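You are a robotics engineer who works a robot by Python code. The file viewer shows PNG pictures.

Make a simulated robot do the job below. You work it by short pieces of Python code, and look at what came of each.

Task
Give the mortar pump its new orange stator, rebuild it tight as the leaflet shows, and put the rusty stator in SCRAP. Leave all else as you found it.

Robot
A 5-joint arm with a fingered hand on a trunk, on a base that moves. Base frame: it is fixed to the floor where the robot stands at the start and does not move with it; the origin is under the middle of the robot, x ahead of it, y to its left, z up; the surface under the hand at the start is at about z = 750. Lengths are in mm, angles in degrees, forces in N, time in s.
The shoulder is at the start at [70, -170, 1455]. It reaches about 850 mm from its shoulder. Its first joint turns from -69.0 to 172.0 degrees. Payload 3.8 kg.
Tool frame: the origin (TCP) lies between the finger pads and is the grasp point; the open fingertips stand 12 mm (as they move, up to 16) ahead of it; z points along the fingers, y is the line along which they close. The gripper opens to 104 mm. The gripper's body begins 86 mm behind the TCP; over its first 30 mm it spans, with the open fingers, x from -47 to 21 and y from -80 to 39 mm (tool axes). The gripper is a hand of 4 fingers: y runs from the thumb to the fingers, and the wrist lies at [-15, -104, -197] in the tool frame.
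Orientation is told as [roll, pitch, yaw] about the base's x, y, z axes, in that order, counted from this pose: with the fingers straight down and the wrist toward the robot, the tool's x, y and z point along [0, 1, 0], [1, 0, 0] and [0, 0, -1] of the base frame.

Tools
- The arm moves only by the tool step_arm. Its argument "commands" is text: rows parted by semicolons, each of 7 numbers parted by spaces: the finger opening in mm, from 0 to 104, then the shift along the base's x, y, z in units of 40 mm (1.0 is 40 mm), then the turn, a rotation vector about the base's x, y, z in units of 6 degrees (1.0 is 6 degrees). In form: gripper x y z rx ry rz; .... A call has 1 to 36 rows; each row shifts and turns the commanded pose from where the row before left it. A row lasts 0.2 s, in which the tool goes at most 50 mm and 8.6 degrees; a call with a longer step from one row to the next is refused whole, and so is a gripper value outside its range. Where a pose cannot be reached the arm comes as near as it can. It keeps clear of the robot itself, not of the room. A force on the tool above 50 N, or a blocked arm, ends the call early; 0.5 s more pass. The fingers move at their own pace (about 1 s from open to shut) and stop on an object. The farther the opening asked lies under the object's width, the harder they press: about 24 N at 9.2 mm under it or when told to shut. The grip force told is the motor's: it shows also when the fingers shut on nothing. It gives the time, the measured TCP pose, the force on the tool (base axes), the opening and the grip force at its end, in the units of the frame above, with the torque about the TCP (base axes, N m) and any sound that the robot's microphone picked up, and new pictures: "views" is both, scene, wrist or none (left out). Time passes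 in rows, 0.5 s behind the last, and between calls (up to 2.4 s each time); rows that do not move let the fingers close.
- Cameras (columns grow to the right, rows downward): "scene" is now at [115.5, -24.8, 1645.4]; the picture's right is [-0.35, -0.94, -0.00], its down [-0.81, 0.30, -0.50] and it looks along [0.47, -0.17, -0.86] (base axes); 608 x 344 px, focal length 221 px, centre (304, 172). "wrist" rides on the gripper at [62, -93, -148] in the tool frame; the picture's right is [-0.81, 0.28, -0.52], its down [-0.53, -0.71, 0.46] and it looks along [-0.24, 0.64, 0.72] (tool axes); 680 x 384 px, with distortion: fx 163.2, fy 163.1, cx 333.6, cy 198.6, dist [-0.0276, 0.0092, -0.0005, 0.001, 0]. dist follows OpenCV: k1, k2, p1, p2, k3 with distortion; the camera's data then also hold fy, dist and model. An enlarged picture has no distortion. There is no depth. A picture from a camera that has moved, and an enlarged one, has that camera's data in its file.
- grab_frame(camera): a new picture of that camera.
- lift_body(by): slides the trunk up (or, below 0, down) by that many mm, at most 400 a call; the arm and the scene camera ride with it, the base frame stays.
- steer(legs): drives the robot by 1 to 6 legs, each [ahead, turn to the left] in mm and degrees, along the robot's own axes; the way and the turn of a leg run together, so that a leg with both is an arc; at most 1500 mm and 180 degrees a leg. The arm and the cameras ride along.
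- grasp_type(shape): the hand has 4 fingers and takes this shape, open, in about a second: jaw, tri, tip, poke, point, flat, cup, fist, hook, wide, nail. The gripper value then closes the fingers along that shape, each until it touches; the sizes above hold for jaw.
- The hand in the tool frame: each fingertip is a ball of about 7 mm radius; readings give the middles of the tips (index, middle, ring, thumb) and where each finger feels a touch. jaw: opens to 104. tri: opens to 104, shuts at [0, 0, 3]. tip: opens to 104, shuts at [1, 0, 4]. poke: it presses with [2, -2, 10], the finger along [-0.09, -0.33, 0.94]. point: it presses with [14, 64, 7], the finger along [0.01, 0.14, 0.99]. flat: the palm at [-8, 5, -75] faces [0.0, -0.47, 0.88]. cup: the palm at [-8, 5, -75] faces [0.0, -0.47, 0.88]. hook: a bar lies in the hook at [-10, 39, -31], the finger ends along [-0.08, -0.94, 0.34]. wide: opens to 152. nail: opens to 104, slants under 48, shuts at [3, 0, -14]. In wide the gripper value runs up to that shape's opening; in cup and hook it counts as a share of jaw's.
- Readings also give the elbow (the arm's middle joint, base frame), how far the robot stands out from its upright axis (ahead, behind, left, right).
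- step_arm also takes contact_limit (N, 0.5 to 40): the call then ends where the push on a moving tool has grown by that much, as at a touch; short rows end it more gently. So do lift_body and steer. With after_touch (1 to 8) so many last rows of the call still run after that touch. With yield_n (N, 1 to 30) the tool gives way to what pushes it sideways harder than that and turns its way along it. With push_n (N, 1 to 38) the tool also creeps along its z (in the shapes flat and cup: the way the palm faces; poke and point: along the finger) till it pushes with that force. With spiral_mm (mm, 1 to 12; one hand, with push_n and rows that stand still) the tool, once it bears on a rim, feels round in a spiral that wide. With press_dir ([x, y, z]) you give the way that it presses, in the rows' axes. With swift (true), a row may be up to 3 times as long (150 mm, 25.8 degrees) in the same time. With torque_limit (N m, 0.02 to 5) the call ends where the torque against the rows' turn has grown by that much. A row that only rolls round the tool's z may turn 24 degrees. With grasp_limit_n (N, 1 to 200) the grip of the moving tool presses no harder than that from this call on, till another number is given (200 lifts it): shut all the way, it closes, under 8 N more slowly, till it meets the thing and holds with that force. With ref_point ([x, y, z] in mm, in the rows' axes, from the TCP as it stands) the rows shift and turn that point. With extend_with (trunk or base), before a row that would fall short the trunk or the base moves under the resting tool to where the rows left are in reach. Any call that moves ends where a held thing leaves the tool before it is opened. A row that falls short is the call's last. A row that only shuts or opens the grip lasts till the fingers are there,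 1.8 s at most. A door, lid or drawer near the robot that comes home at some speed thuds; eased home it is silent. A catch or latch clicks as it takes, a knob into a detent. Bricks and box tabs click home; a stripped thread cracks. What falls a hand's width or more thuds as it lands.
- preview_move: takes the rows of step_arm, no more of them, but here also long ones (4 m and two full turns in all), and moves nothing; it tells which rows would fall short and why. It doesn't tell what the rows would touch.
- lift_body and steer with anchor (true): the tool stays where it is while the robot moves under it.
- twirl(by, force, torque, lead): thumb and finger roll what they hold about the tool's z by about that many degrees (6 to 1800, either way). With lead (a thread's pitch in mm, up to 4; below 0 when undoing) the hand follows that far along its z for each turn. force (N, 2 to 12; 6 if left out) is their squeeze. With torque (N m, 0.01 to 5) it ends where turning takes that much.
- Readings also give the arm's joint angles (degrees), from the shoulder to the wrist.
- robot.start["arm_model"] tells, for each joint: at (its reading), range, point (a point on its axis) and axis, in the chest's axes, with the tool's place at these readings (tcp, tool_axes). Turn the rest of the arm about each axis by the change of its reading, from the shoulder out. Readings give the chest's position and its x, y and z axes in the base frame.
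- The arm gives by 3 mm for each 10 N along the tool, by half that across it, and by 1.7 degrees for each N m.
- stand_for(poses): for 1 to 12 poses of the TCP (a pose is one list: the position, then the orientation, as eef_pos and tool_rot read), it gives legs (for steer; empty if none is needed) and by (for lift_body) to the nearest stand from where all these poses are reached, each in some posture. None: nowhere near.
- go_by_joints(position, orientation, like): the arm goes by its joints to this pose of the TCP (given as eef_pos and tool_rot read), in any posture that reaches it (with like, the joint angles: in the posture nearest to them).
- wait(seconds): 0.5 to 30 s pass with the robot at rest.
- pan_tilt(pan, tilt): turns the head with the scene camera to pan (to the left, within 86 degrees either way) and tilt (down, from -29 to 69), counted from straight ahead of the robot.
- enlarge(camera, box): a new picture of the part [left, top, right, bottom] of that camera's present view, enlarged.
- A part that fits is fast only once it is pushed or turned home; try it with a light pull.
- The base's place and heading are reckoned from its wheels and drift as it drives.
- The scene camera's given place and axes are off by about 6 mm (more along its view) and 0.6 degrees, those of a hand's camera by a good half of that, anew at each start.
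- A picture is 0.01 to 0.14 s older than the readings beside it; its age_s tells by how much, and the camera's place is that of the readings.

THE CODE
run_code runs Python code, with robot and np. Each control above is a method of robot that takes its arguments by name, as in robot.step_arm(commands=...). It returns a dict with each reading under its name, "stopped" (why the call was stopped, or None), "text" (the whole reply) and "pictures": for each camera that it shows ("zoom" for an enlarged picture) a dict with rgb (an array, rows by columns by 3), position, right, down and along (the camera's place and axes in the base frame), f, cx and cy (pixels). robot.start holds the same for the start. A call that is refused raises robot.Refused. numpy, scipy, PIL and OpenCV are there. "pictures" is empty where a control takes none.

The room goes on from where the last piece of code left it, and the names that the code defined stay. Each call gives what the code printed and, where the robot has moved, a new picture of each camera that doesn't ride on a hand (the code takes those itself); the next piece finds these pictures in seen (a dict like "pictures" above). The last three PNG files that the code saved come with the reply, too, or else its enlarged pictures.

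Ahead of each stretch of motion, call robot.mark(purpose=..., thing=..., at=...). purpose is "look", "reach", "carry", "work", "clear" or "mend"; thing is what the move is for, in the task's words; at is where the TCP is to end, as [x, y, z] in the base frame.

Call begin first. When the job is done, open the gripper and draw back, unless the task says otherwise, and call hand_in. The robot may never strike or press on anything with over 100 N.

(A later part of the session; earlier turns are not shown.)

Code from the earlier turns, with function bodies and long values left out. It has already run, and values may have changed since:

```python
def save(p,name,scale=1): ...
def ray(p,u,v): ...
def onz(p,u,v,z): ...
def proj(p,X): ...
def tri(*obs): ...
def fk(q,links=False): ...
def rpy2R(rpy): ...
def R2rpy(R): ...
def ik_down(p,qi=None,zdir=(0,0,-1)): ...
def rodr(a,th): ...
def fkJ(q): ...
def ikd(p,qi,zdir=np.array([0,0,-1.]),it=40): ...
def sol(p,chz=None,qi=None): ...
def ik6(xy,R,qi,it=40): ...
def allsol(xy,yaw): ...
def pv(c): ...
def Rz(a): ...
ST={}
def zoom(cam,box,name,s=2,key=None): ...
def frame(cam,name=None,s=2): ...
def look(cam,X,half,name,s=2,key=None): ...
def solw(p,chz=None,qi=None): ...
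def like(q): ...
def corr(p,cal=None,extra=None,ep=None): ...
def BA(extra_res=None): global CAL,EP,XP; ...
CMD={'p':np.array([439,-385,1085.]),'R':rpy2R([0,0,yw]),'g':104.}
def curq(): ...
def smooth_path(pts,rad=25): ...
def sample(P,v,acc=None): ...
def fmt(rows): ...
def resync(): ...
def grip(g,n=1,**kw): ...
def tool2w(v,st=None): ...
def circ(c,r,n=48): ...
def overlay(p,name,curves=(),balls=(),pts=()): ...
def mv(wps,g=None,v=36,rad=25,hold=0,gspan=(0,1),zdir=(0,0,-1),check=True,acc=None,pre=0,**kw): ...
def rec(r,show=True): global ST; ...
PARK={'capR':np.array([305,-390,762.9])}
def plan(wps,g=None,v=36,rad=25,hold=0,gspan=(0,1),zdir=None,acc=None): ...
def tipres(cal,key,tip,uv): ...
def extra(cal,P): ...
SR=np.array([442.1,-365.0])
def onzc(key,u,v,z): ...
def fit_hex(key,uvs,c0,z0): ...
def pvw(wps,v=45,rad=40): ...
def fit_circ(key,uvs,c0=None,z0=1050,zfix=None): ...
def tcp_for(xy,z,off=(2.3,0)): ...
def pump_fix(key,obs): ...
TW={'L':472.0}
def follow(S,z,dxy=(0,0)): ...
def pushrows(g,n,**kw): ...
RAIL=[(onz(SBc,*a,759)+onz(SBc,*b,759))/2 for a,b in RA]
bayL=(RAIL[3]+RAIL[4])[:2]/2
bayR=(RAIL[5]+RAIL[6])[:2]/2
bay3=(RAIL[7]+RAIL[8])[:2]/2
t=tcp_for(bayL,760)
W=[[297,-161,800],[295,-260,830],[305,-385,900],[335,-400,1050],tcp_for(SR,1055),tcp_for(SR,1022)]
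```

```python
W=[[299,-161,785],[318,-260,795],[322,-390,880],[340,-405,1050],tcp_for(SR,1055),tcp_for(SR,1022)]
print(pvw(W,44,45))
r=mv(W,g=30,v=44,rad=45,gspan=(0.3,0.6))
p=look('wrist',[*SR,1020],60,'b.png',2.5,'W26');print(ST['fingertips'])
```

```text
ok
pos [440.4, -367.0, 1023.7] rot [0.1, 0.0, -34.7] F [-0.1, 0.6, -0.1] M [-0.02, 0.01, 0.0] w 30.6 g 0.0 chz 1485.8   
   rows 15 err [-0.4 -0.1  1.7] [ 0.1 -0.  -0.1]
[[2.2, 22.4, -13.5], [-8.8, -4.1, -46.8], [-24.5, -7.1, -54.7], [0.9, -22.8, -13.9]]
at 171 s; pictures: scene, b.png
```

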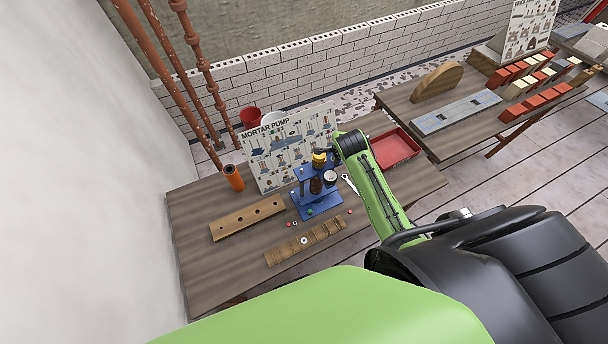

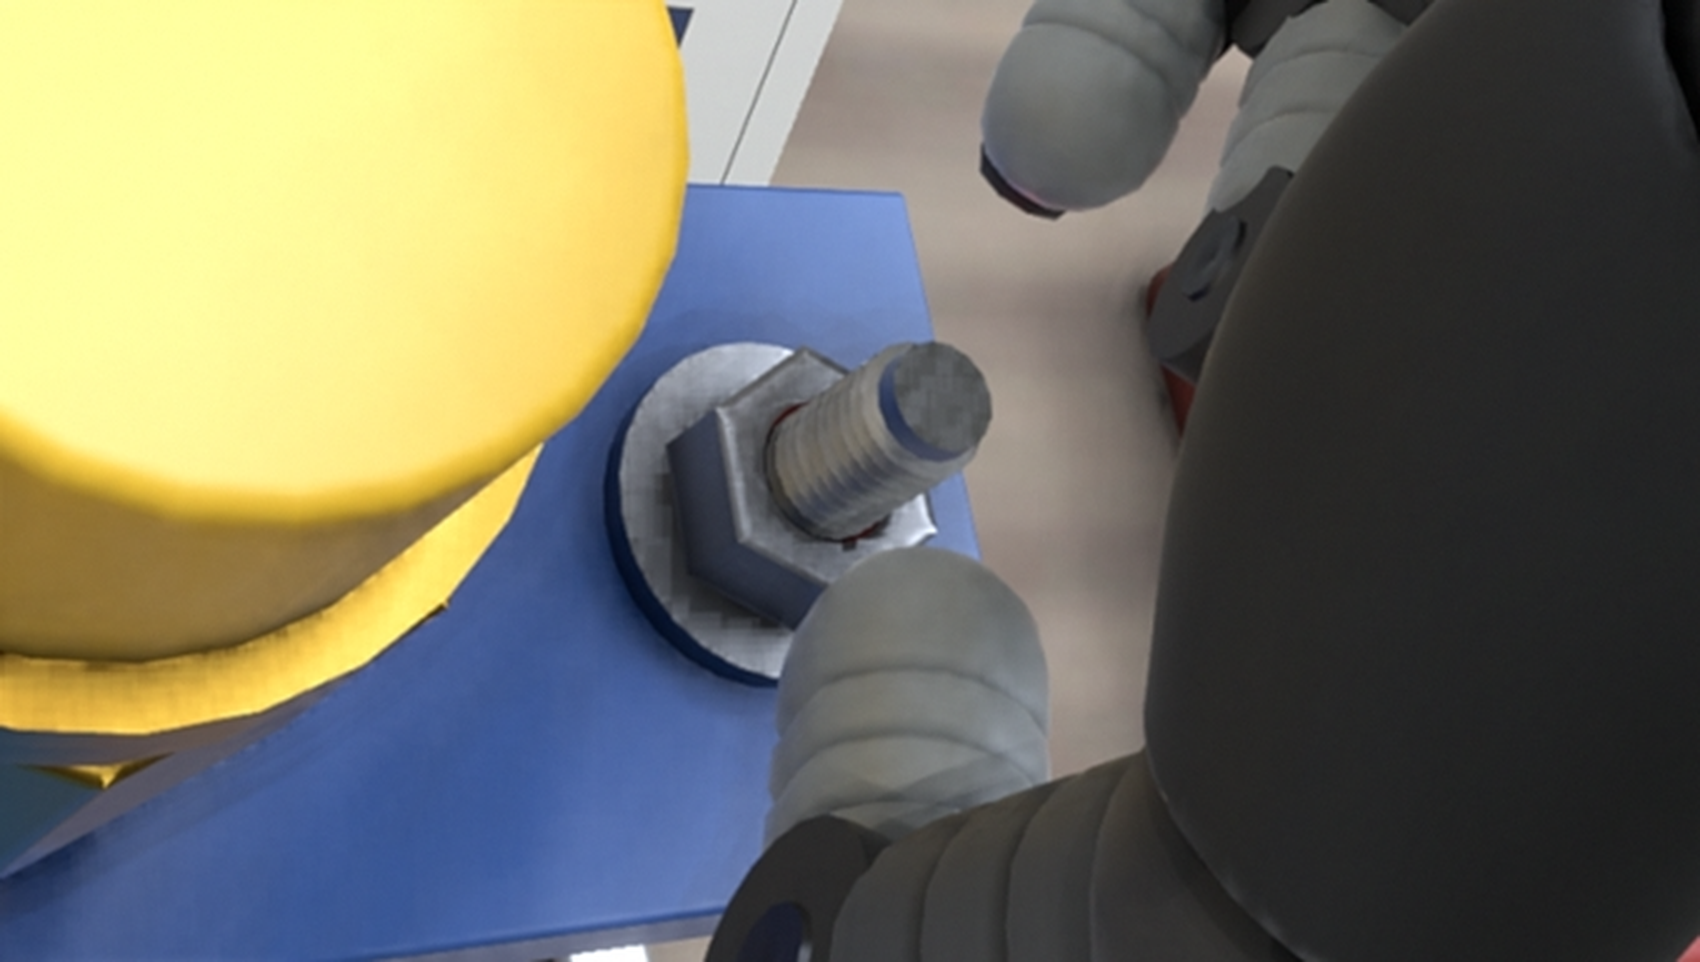

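```python
print(pump_fix('W26',[('farR',(902,194)),([*SR,1030.5],(940,396))]),fit_hex('W26',[(805,347),(718,408),(742,540),(937,532)],SR,1015))
r=mv([tcp_for(SR,1000.3)],v=5,acc=3,contact_limit=3)
robot.mark(purpose='work',thing='right nut',at=list(map(float,tcp_for(SR,1006))))
if not r['stopped']:
    r=rec(robot.twirl(by=-720,force=8));TW['R']=-r['fingers rolled']
p=look('wrist',[*SR,1015],60,'a.png',2.5,'W27');print(ST['fingertips'])
look('scene',[*SR,1030],100,'b.png',2);
```

```text
(array([-0.4,  0.5,  0.1]), np.float64(4.0)) (np.float64(56.864387624313586), np.float64(9.686061699270438), np.float64(1015.0833113443397), np.float64(0.11294914263045568))
pos [440.6, -367.7, 1001.1] rot [-0.1, 0.4, -33.7] F [0.5, 0.0, -0.2] M [-0.02, 0.04, 0.0] w 30.6 g 0.0 chz 1485.8   
   rows 6 err [-0.2 -0.8  0.8] [-0.1  0.4 -0.2]
pos [440.6, -368.1, 1000.9] rot [0.0, 0.3, -33.7] F [0.3, -0.4, 0.0] M [0.02, 0.0, -0.04] w 19.5 g 0.1 chz 1485.8   {'mean force': [0.57, -0.84, 0.76], 'fingers rolled': -437.0, 'strokes': 12}
[[8.2, 18.1, -13.2], [-8.3, -4.0, -48.9], [-24.9, -6.0, -58.1], [-2.2, -16.9, -15.4]]
at 199 s; pictures: scene, a.png, b.png
```

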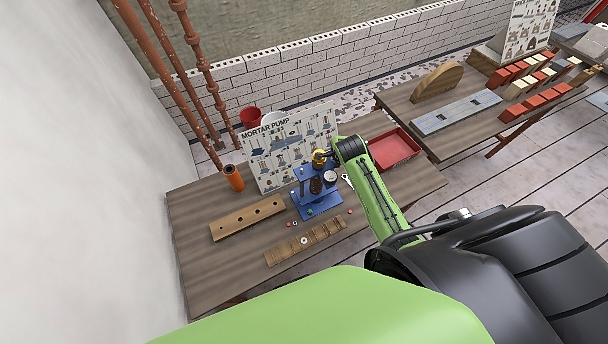

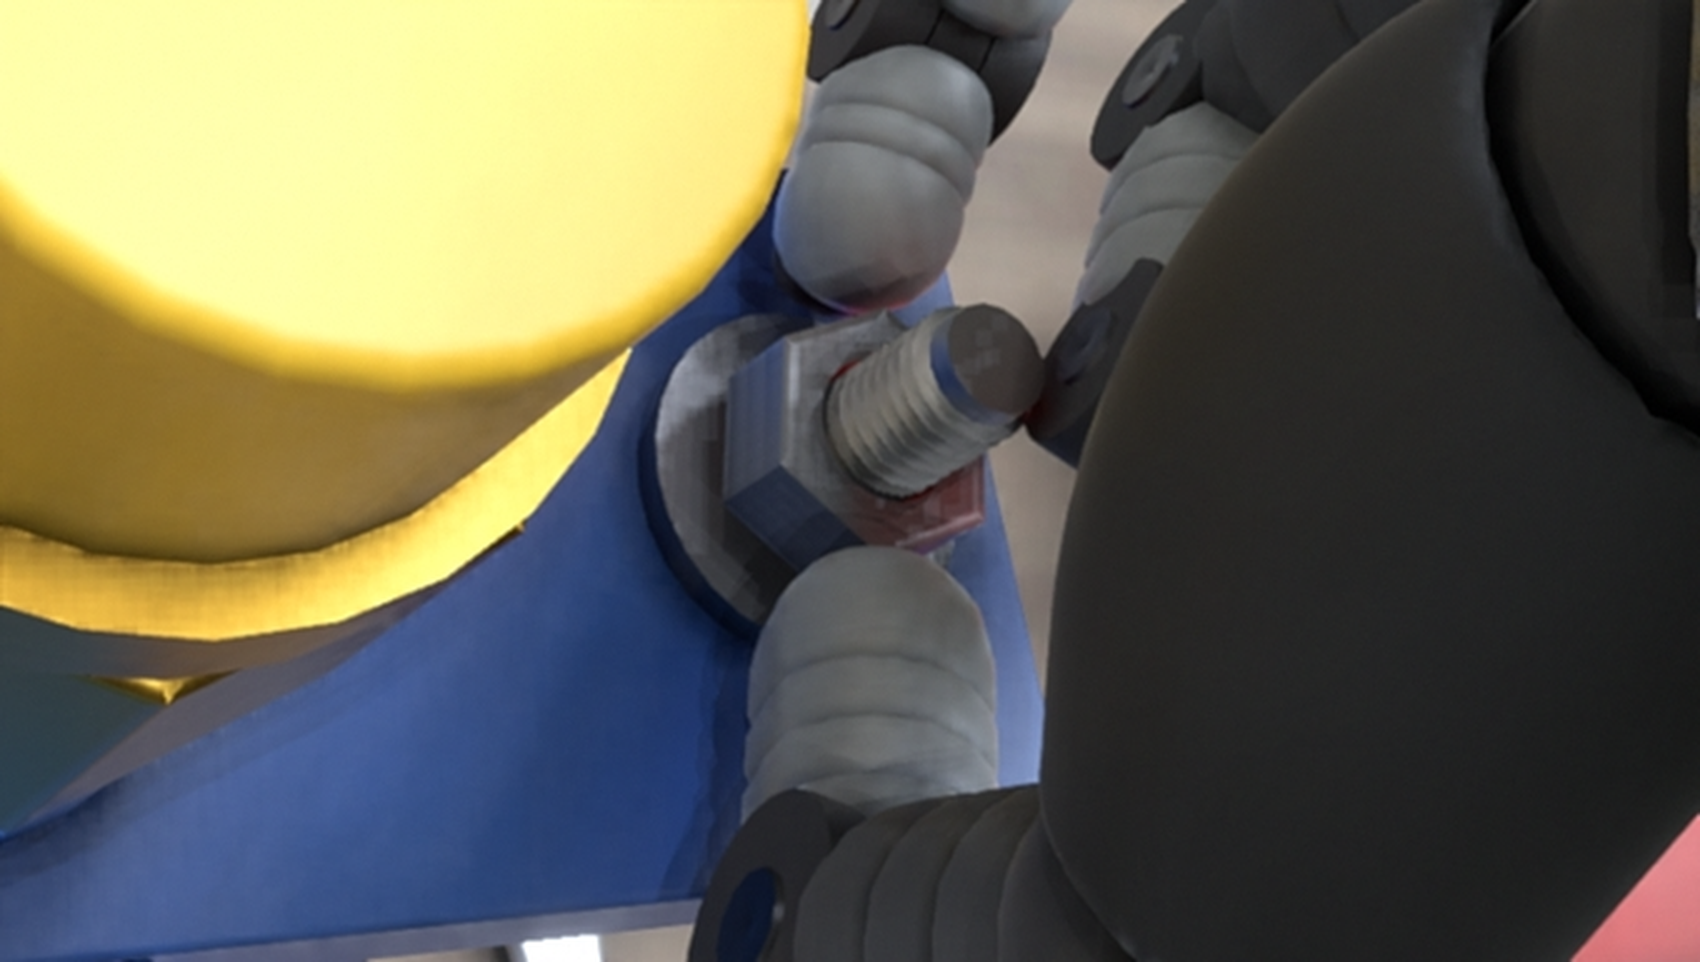

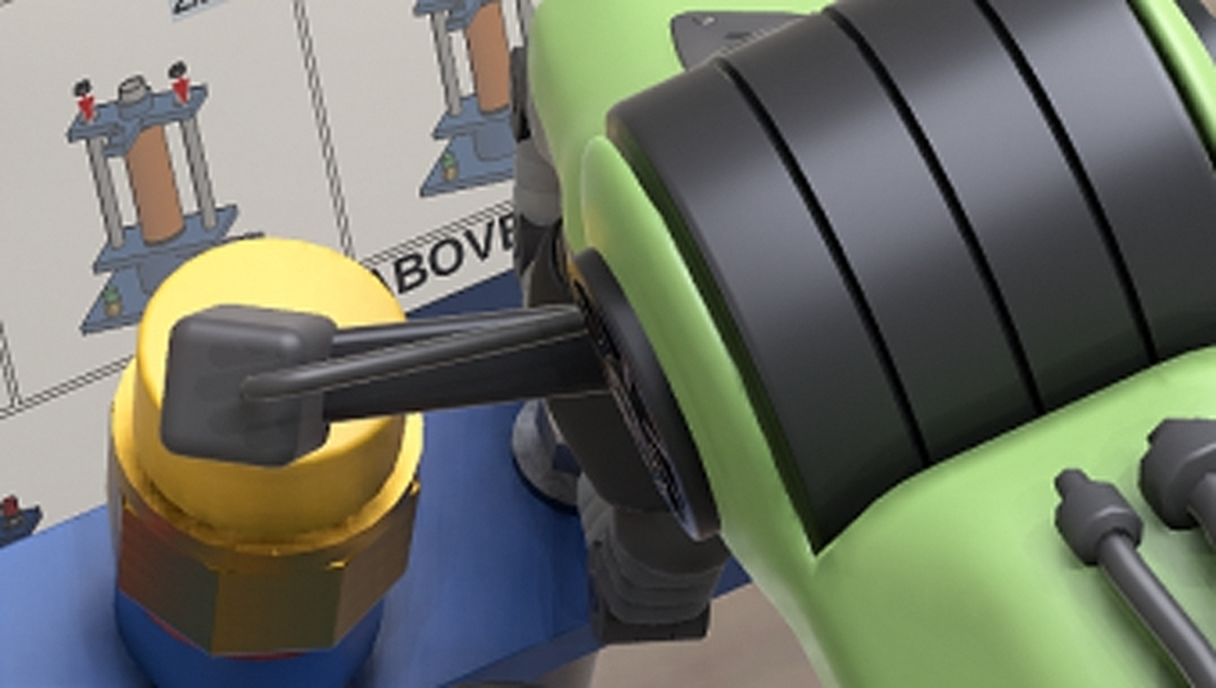

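```python
follow(SR,1002.3)
r=rec(robot.twirl(by=-720,force=7));TW['R']+=-r['fingers rolled']
if not r['stopped']:
    follow(SR,1003.8)
    r=rec(robot.twirl(by=-(1130-TW['R']),force=7));TW['R']+=-r['fingers rolled']
print(TW)
r=grip(0,2,grasp_limit_n=10)
p=look('wrist',[*SR,1022],60,'a.png',2,'W28')
r=mv([CMD['p']+[0,0,5]],v=1,acc=1,contact_limit=4)
p=look('wrist',[*SR,1022],60,'b.png',2,'W29')
```

```text
pos [441.2, -366.9, 1002.8] rot [-0.1, 0.2, -33.7] F [-0.6, 0.7, 0.3] M [-0.02, -0.05, 0.01] w 21.6 g 0.1 chz 1485.8   
   rows 1 err [0.4 0.  0.5] [-0.1  0.2 -0.1]
pos [441.0, -367.2, 1002.7] rot [-0.1, 0.2, -33.7] F [0.8, 0.1, -0.1] M [0.04, 0.01, 0.01] w 19.9 g 0.2 chz 1485.8   {'mean force': [-0.33, -0.31, 0.09], 'fingers rolled': -443.0, 'strokes': 12}
pos [440.5, -366.9, 1003.5] rot [-0.1, 0.2, -33.7] F [0.1, -1.0, -0.5] M [0.0, 0.01, 0.01] w 22.4 g 0.1 chz 1485.8   
   rows 1 err [-0.3  0.  -0.3] [-0.1  0.2 -0. ]
pos [440.2, -366.8, 1003.8] rot [-0.1, 0.2, -33.7] F [0.9, -0.3, -1.0] M [-0.03, 0.0, 0.01] w 22.0 g 0.1 chz 1485.8   {'mean force': [-0.2, -0.28, 0.11], 'fingers rolled': -250.0, 'strokes': 9}
{'L': 1181.0, 'R': 1130.0}
pos [440.3, -366.7, 1003.7] rot [-0.1, 0.2, -33.7] F [0.1, -1.6, -0.1] M [0.0, 0.02, 0.02] w 12.2 g 8.3 chz 1485.8   {'mean force': [-0.03, -0.43, -0.12], 'touch': [[1.8, 7.9, -14.2], None, None, [3.1, -9.6, -15.1]]}
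   tips [[3.6, 12.2, -14.0], [-7.5, -3.6, -54.8], [-25.4, -6.9, -62.8], [1.6, -14.8, -14.1]]
pos [441.5, -367.6, 1005.5] rot [-0.1, 0.1, -33.7] F [-0.5, 1.1, -0.3] M [0.01, -0.03, 0.01] w 11.1 g 10.0 chz 1485.8 STOP: stopped in row 5: the force on the tool changed by as much as was asked; the commanded pose now lies on the row's line, as far along as the tool got {'touch': [[3.2, 7.5, -13.0], None, None, [3.9, -8.9, -14.9]]}
at 250 s; pictures: scene, a.png, b.png
```

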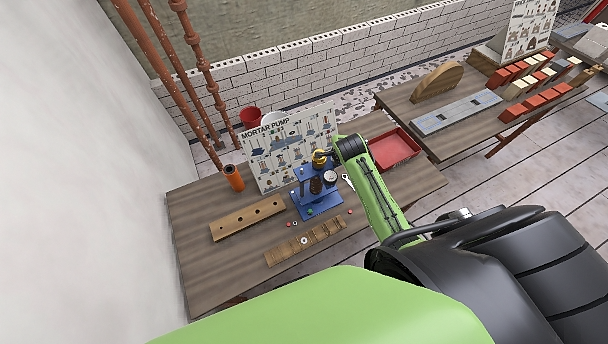

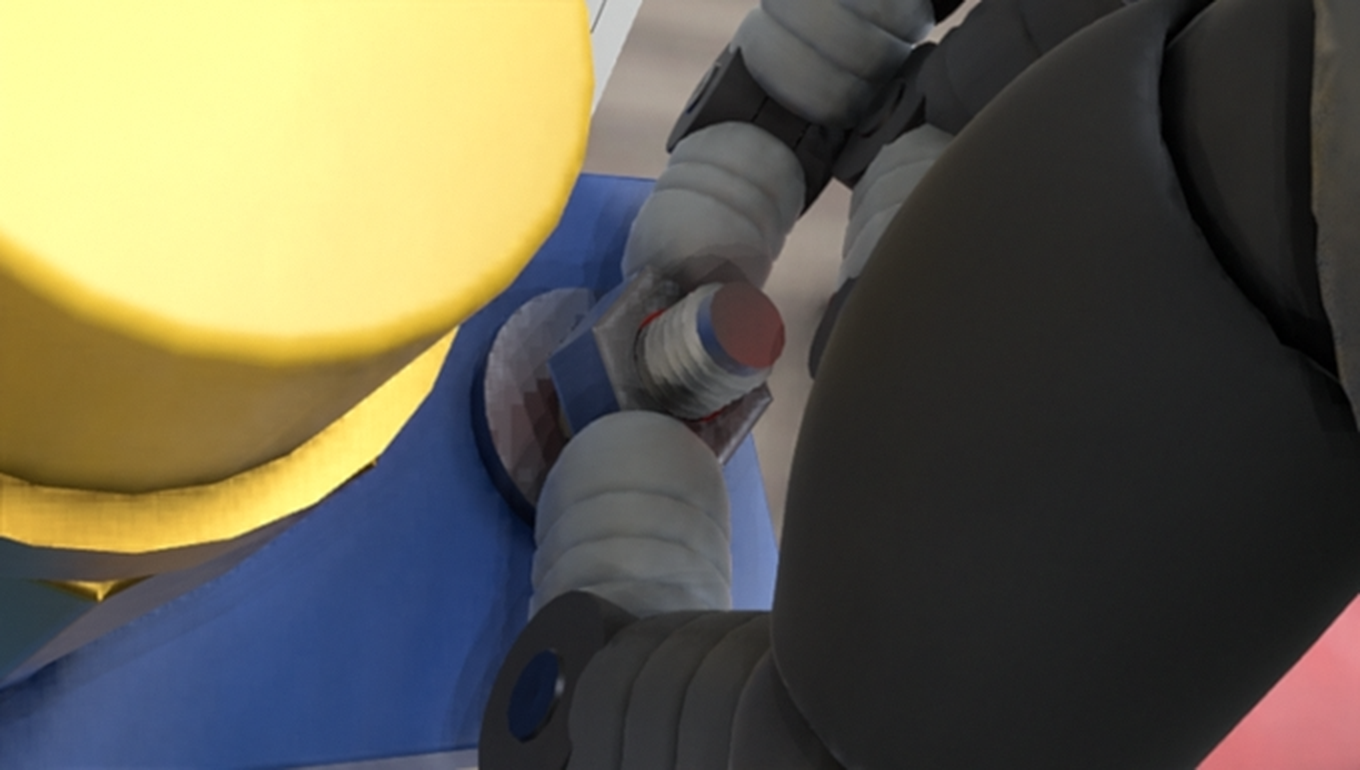

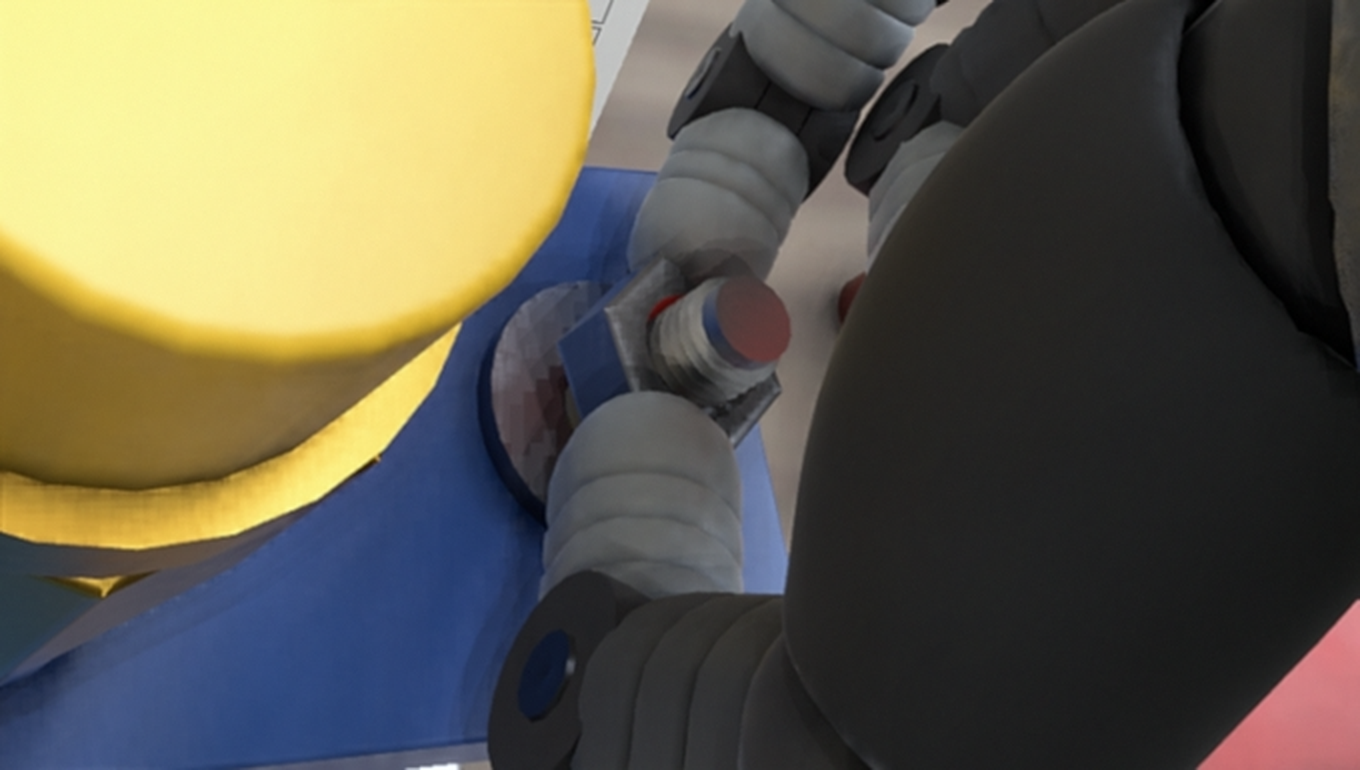

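```python
robot.mark(purpose='carry',thing='right nut',at=[280,-428,743])
r=mv([tcp_for(SR,1032)],v=4,acc=2,contact_limit=6)
p=look('wrist',[*SR,1032],60,'a.png',2,'W30')
```

```text
pos [442.1, -368.0, 1031.9] rot [-0.1, 0.2, -35.2] F [-0.5, 0.8, 0.0] M [0.01, -0.03, -0.01] w 11.1 g 9.7 chz 1485.8   {'touch': [[3.2, 7.5, -13.1], None, None, [3.7, -8.5, -14.4]]}
   rows 8 err [ 1.3 -1.1 -0.1] [-0.1  0.2 -0. ]
at 252 s; pictures: scene, a.png
```

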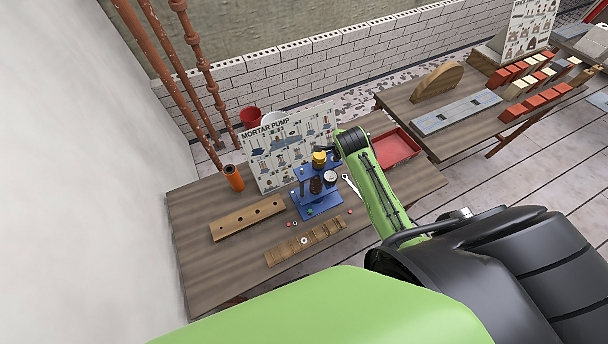

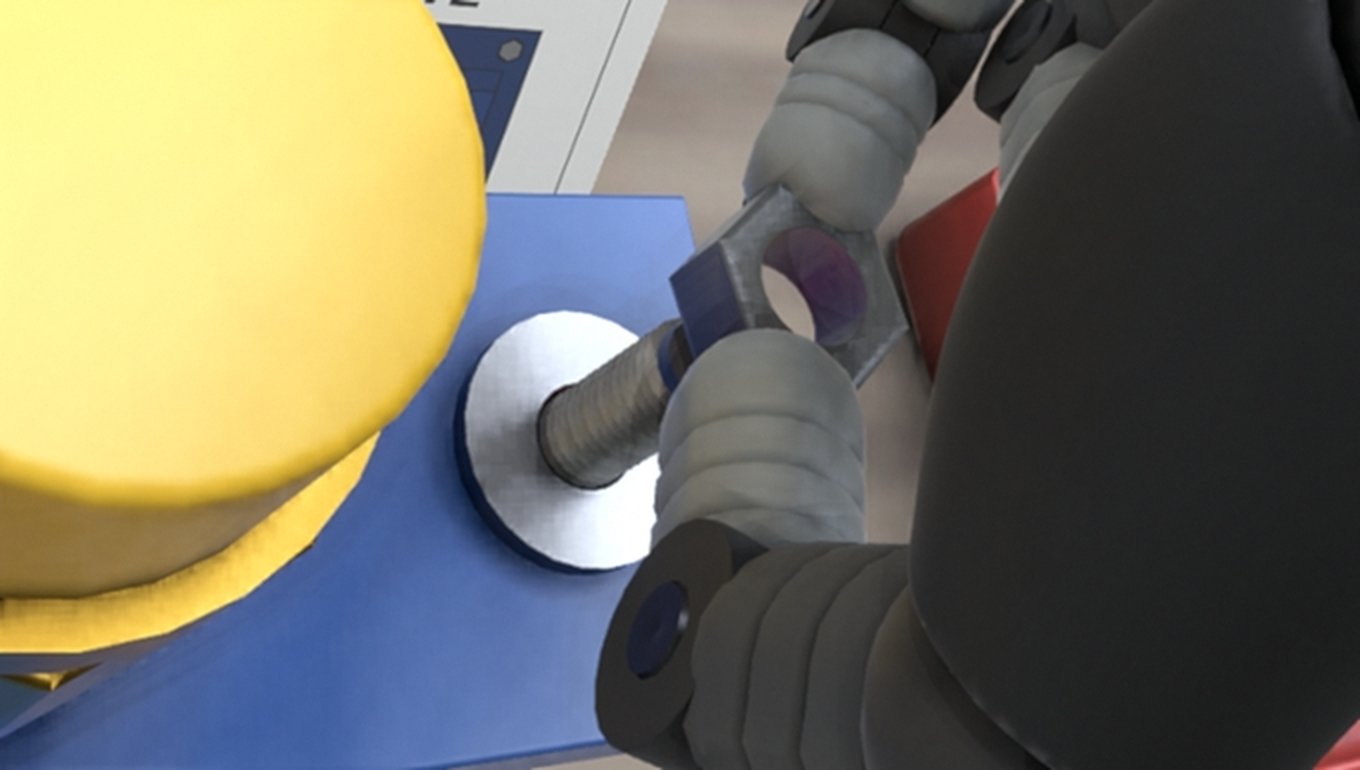

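```python
W=[[436,-376,1044],[400,-405,1044],[315,-425,990],[280,-428,830],[280,-428,753]]
r=mv(W,v=44,rad=50)
r=mv([[280,-428,737]],v=2,acc=2,contact_limit=2.5)
PARK['nutR']=CMD['p'].copy();PARK['nutR_m']=np.array(ST['eef_pos'])
p=look('wrist',[281,-426,755],80,'a.png',2,'W31')
```

```text
pos [280.2, -427.9, 752.9] rot [0.2, 0.2, -34.6] F [-0.3, 0.4, -0.4] M [-0.03, 0.02, -0.04] w 11.0 g 9.9 chz 1485.8   {'touch': [[2.4, 8.7, -13.1], None, None, [3.8, -8.7, -14.4]]}
   rows 12 err [ 0.2  0.1 -0.1] [ 0.2  0.2 -0.1]
pos [280.7, -428.8, 743.7] rot [0.1, 0.0, -34.7] F [-0.2, 0.7, 1.2] M [0.0, 0.0, -0.04] w 11.1 g 10.1 chz 1485.8 STOP: stopped in row 7: the force on the tool changed by as much as was asked; the commanded pose now lies on the row's line, as far along as the tool got {'touch': [[4.0, 8.6, -12.6], None, None, [4.0, -8.9, -15.2]]}
at 257 s; pictures: scene, a.png
```

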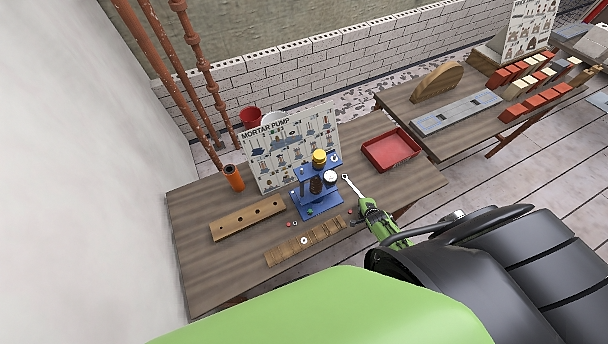

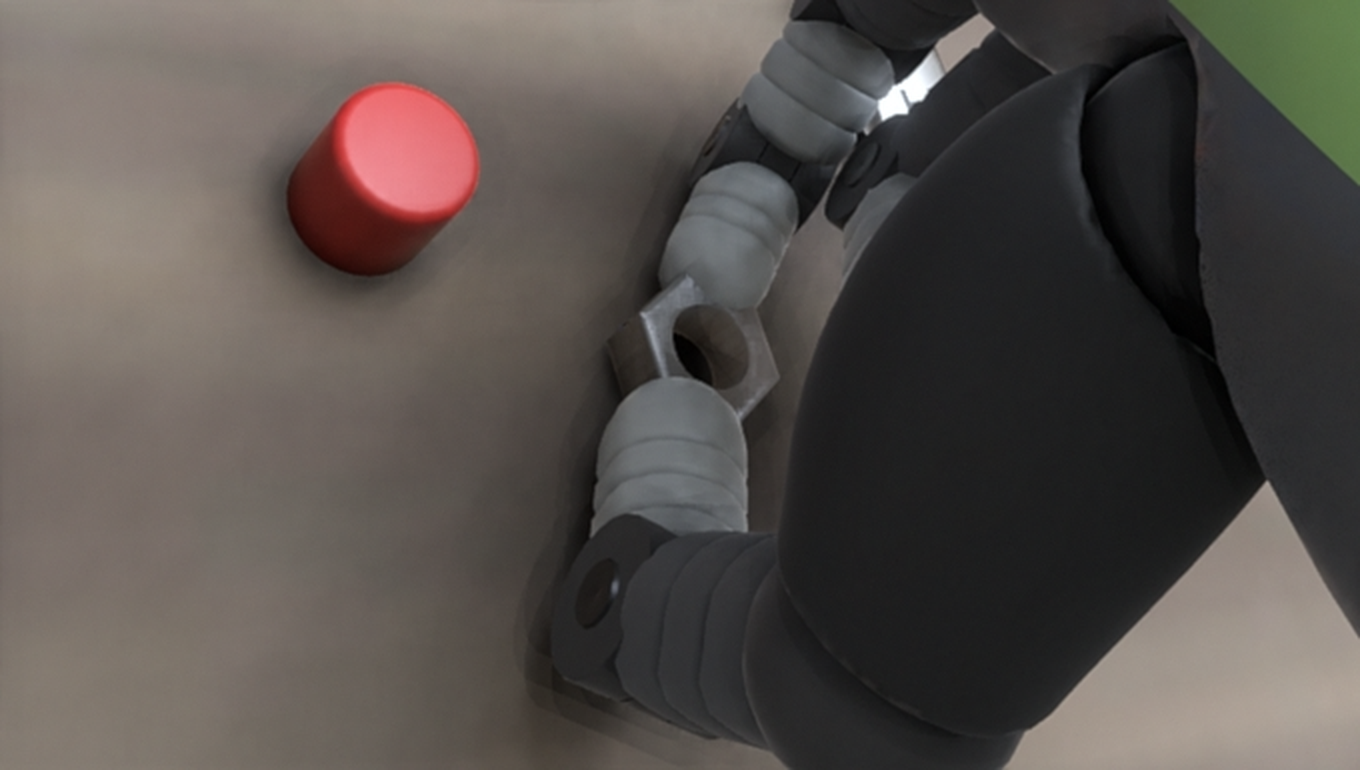

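```python
robot.mark(purpose='clear',thing='right nut',at=[280,-428,790])
grip(28,2)
robot.mark(purpose='reach',thing='right washer',at=list(map(float,tcp_for(SR,997))))
W=[[280,-428,830],[315,-425,1000],[400,-405,1052],tcp_for(SR,1050),tcp_for(SR,1004)]
r=mv(W,g=35,v=44,rad=40,gspan=(0.3,0.6))
r=mv([tcp_for(SR,993)],v=2,acc=2,contact_limit=2.5)
p=look('wrist',[*SR,1010],55,'a.png',2,'W32')
if r['stopped'] and abs(ST['eef_pos'][2]-997)<2:
    r=pushrows(35,2,push_n=3)
    r=pushrows(0,4,push_n=3,grasp_limit_n=5)
    p=look('wrist',[*SR,1010],55,'b.png',2,'W33')
```

```text
pos [281.9, -428.6, 743.9] rot [0.1, 0.1, -34.7] F [0.4, 0.5, 0.3] M [0.0, -0.04, -0.01] w 31.3 g 0.1 chz 1485.8   {'mean force': [-0.04, 0.1, 0.8], 'touch': [[5.5, 19.2, -6.5], None, None, None]}
   tips [[1.1, 23.1, -14.1], [-9.3, -3.6, -47.4], [-25.0, -7.4, -55.3], [2.0, -22.0, -14.6]]
pos [441.9, -367.4, 1003.3] rot [0.0, 0.1, -33.8] F [0.1, -0.3, -0.1] M [-0.02, -0.04, 0.01] w 35.1 g 0.1 chz 1485.8   
   rows 13 err [ 1.1 -0.5 -0.7] [-0.   0.1 -0.1]
pos [442.4, -368.6, 997.4] rot [0.1, -0.2, -33.4] F [-0.7, -0.1, 2.3] M [0.01, -0.04, -0.01] w 35.3 g 0.0 chz 1485.8 STOP: stopped in row 6: the force on the tool changed by as much as was asked; the commanded pose now lies on the row's line, as far along as the tool got {'touch': [[5.1, 20.4, -7.3], None, None, None]}
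pos [442.4, -368.5, 997.5] rot [0.1, -0.2, -33.2] F [-0.4, 0.3, 2.4] M [-0.04, -0.07, 0.0] w 35.3 g 0.2 chz 1485.8   {'mean force': [-0.07, 0.52, 2.18], 'touch': [[4.9, 20.9, -7.1], None, None, None]}
   tips [[2.2, 24.3, -14.0], [-9.3, -3.6, -47.4], [-25.0, -7.4, -55.3], [2.0, -26.1, -15.1]]
pos [442.4, -367.7, 997.9] rot [0.1, -0.2, -33.4] F [0.0, -2.4, 4.2] M [0.04, -0.04, -0.03] w 17.2 g 4.5 chz 1485.8   {'mean force': [-0.05, -1.91, 3.04], 'touch': [[0.5, 10.6, -7.3], None, None, [-0.8, -13.0, -6.9]]}
   tips [[2.8, 16.5, -12.8], [-8.7, -2.9, -56.0], [-25.2, -5.7, -62.2], [2.8, -19.6, -14.7]]
at 267 s; pictures: scene, a.png, b.png
```

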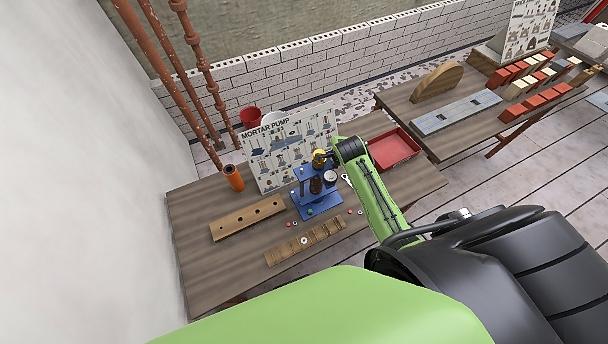

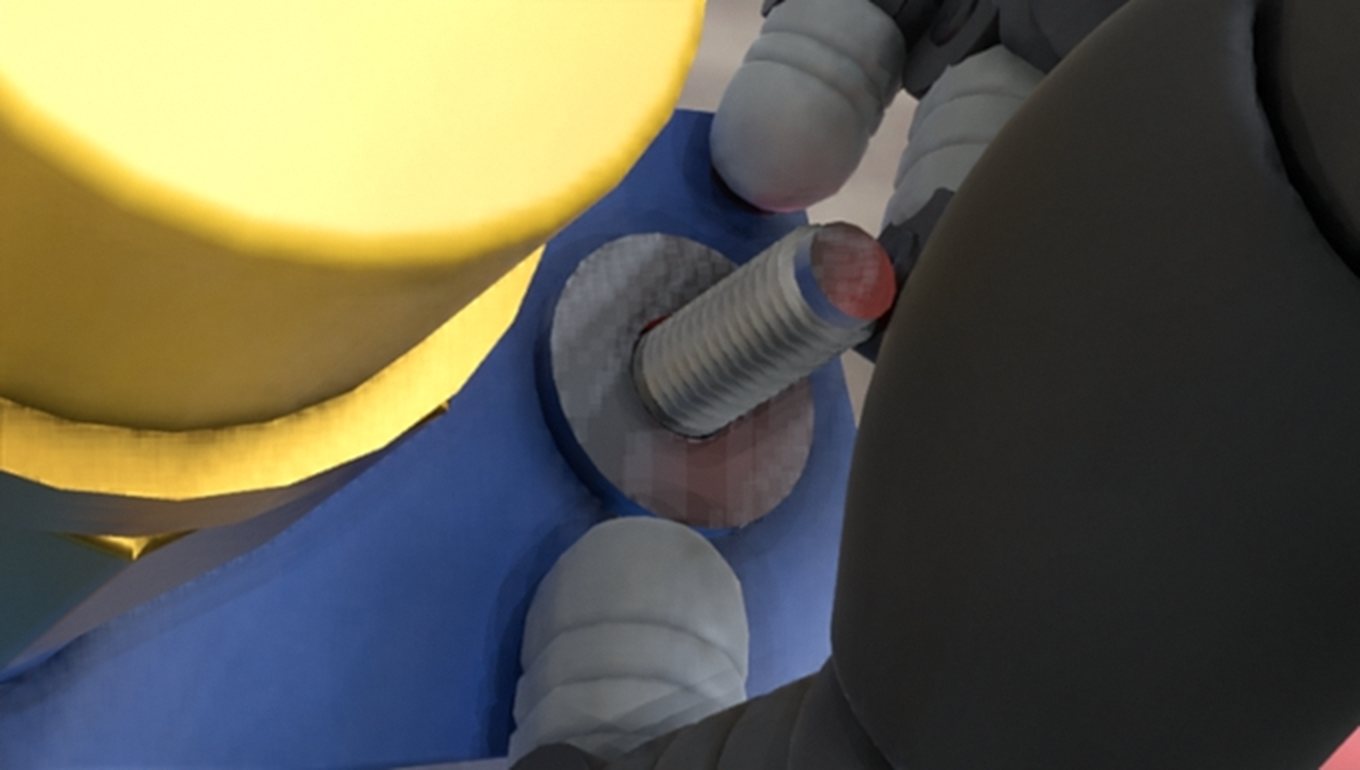

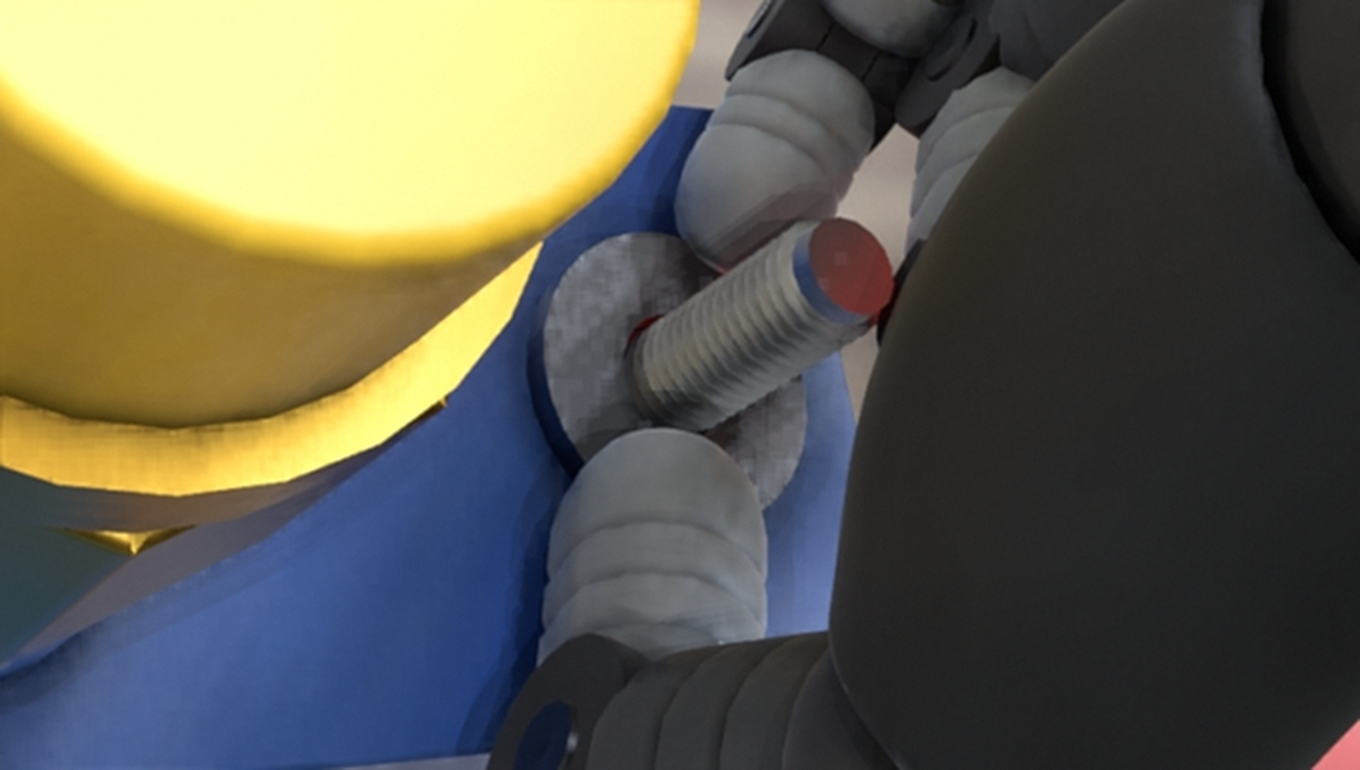

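```python
CMD['p'][2]=ST['eef_pos'][2]-0.6
robot.mark(purpose='carry',thing='right washer',at=[294,-233,751])
r=mv([CMD['p']+[0,0,38]],v=7,acc=3,contact_limit=4)
p=look('wrist',[*SR,1035],55,'a.png',2,'W34')
t=tcp_for(bayR,759)
W=[[436,-376,1046],[400,-405,1046],[322,-395,1000],[315,-385,860],[308,-290,800],[t[0],t[1],785],t]
print(pvw(W,40,45))
```

```text
pos [441.7, -367.6, 1036.4] rot [0.2, -0.1, -35.5] F [0.5, -2.0, -0.8] M [-0.02, -0.01, -0.03] w 17.2 g 5.0 chz 1485.8   {'touch': [[-0.2, 11.4, -7.2], None, None, [-1.3, -12.4, -7.0]]}
   rows 7 err [ 0.9 -0.7  1.1] [ 0.2 -0.1 -0.1]
ok
at 269 s; pictures: scene, a.png
```

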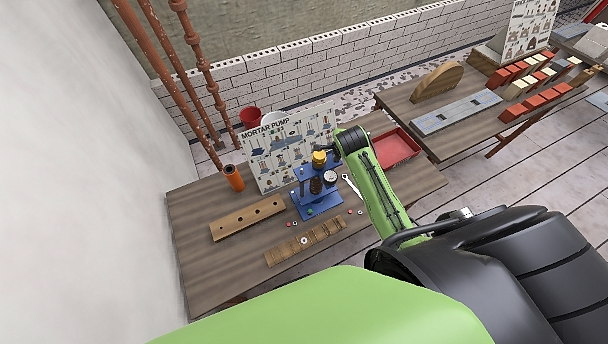

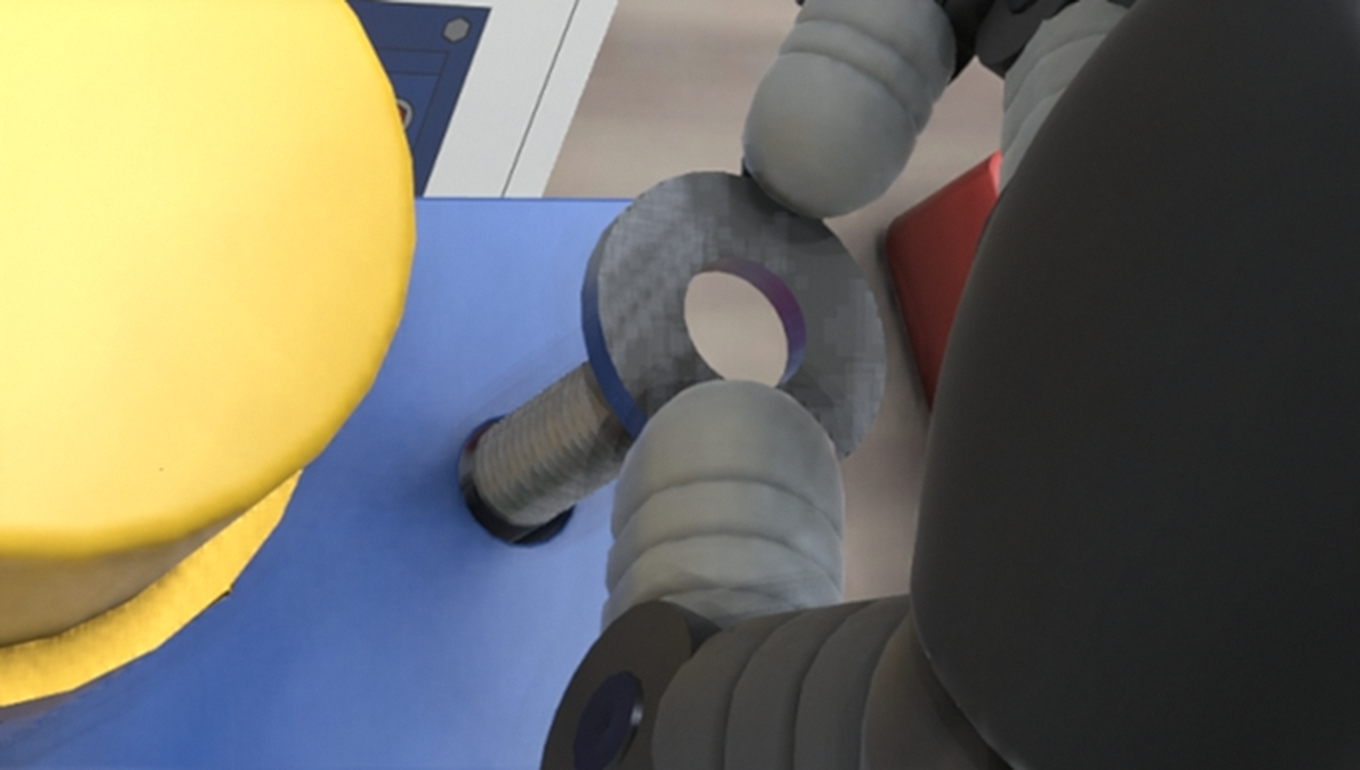

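```python
r=mv(W,v=40,rad=45)
r=mv([tcp_for(bayR,744)],v=2,acc=2,contact_limit=2.0)
PARK['washR']=CMD['p'].copy();PARK['washR_m']=np.array(ST['eef_pos'])
if r['stopped'] and ST['eef_pos'][2]<753.5:
    robot.mark(purpose='clear',thing='right washer',at=[294,-233,785])
    grip(35,2)
p=look('wrist',[*bayR,758],55,'a.png',2,'W35')
look('scene',[440,-300,1020],150,'b.png',2.5,'S4');
```

```text
pos [294.5, -234.3, 759.9] rot [0.0, -0.1, -12.4] F [0.1, -0.2, 0.1] M [-0.03, -0.03, 0.01] w 17.2 g 5.4 chz 1485.8   {'touch': [[-0.7, 11.0, -7.0], None, None, [-1.2, -12.9, -7.1]]}
   rows 14 err [ 1.1 -0.8  0.9] [-0.  -0.1  0.1]
pos [294.2, -234.4, 751.4] rot [0.0, -0.1, -12.4] F [0.1, 0.3, 1.1] M [0.0, 0.0, -0.01] w 17.6 g 4.6 chz 1485.8 STOP: stopped in row 6: the force on the tool changed by as much as was asked; the commanded pose now lies on the row's line, as far along as the tool got {'touch': [[-0.7, 11.5, -8.0], None, None, [1.5, -13.1, -6.8]]}
pos [294.4, -234.6, 751.2] rot [0.0, -0.1, -12.4] F [0.0, 0.1, -0.8] M [0.01, 0.02, 0.03] w 35.5 g 0.2 chz 1485.8   {'mean force': [-0.37, 0.11, 0.52]}
   tips [[2.2, 25.1, -14.1], [-9.4, -3.9, -46.5], [-24.8, -7.9, -56.0], [1.8, -25.5, -14.9]]
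at 275 s; pictures: scene, a.png, b.png
```

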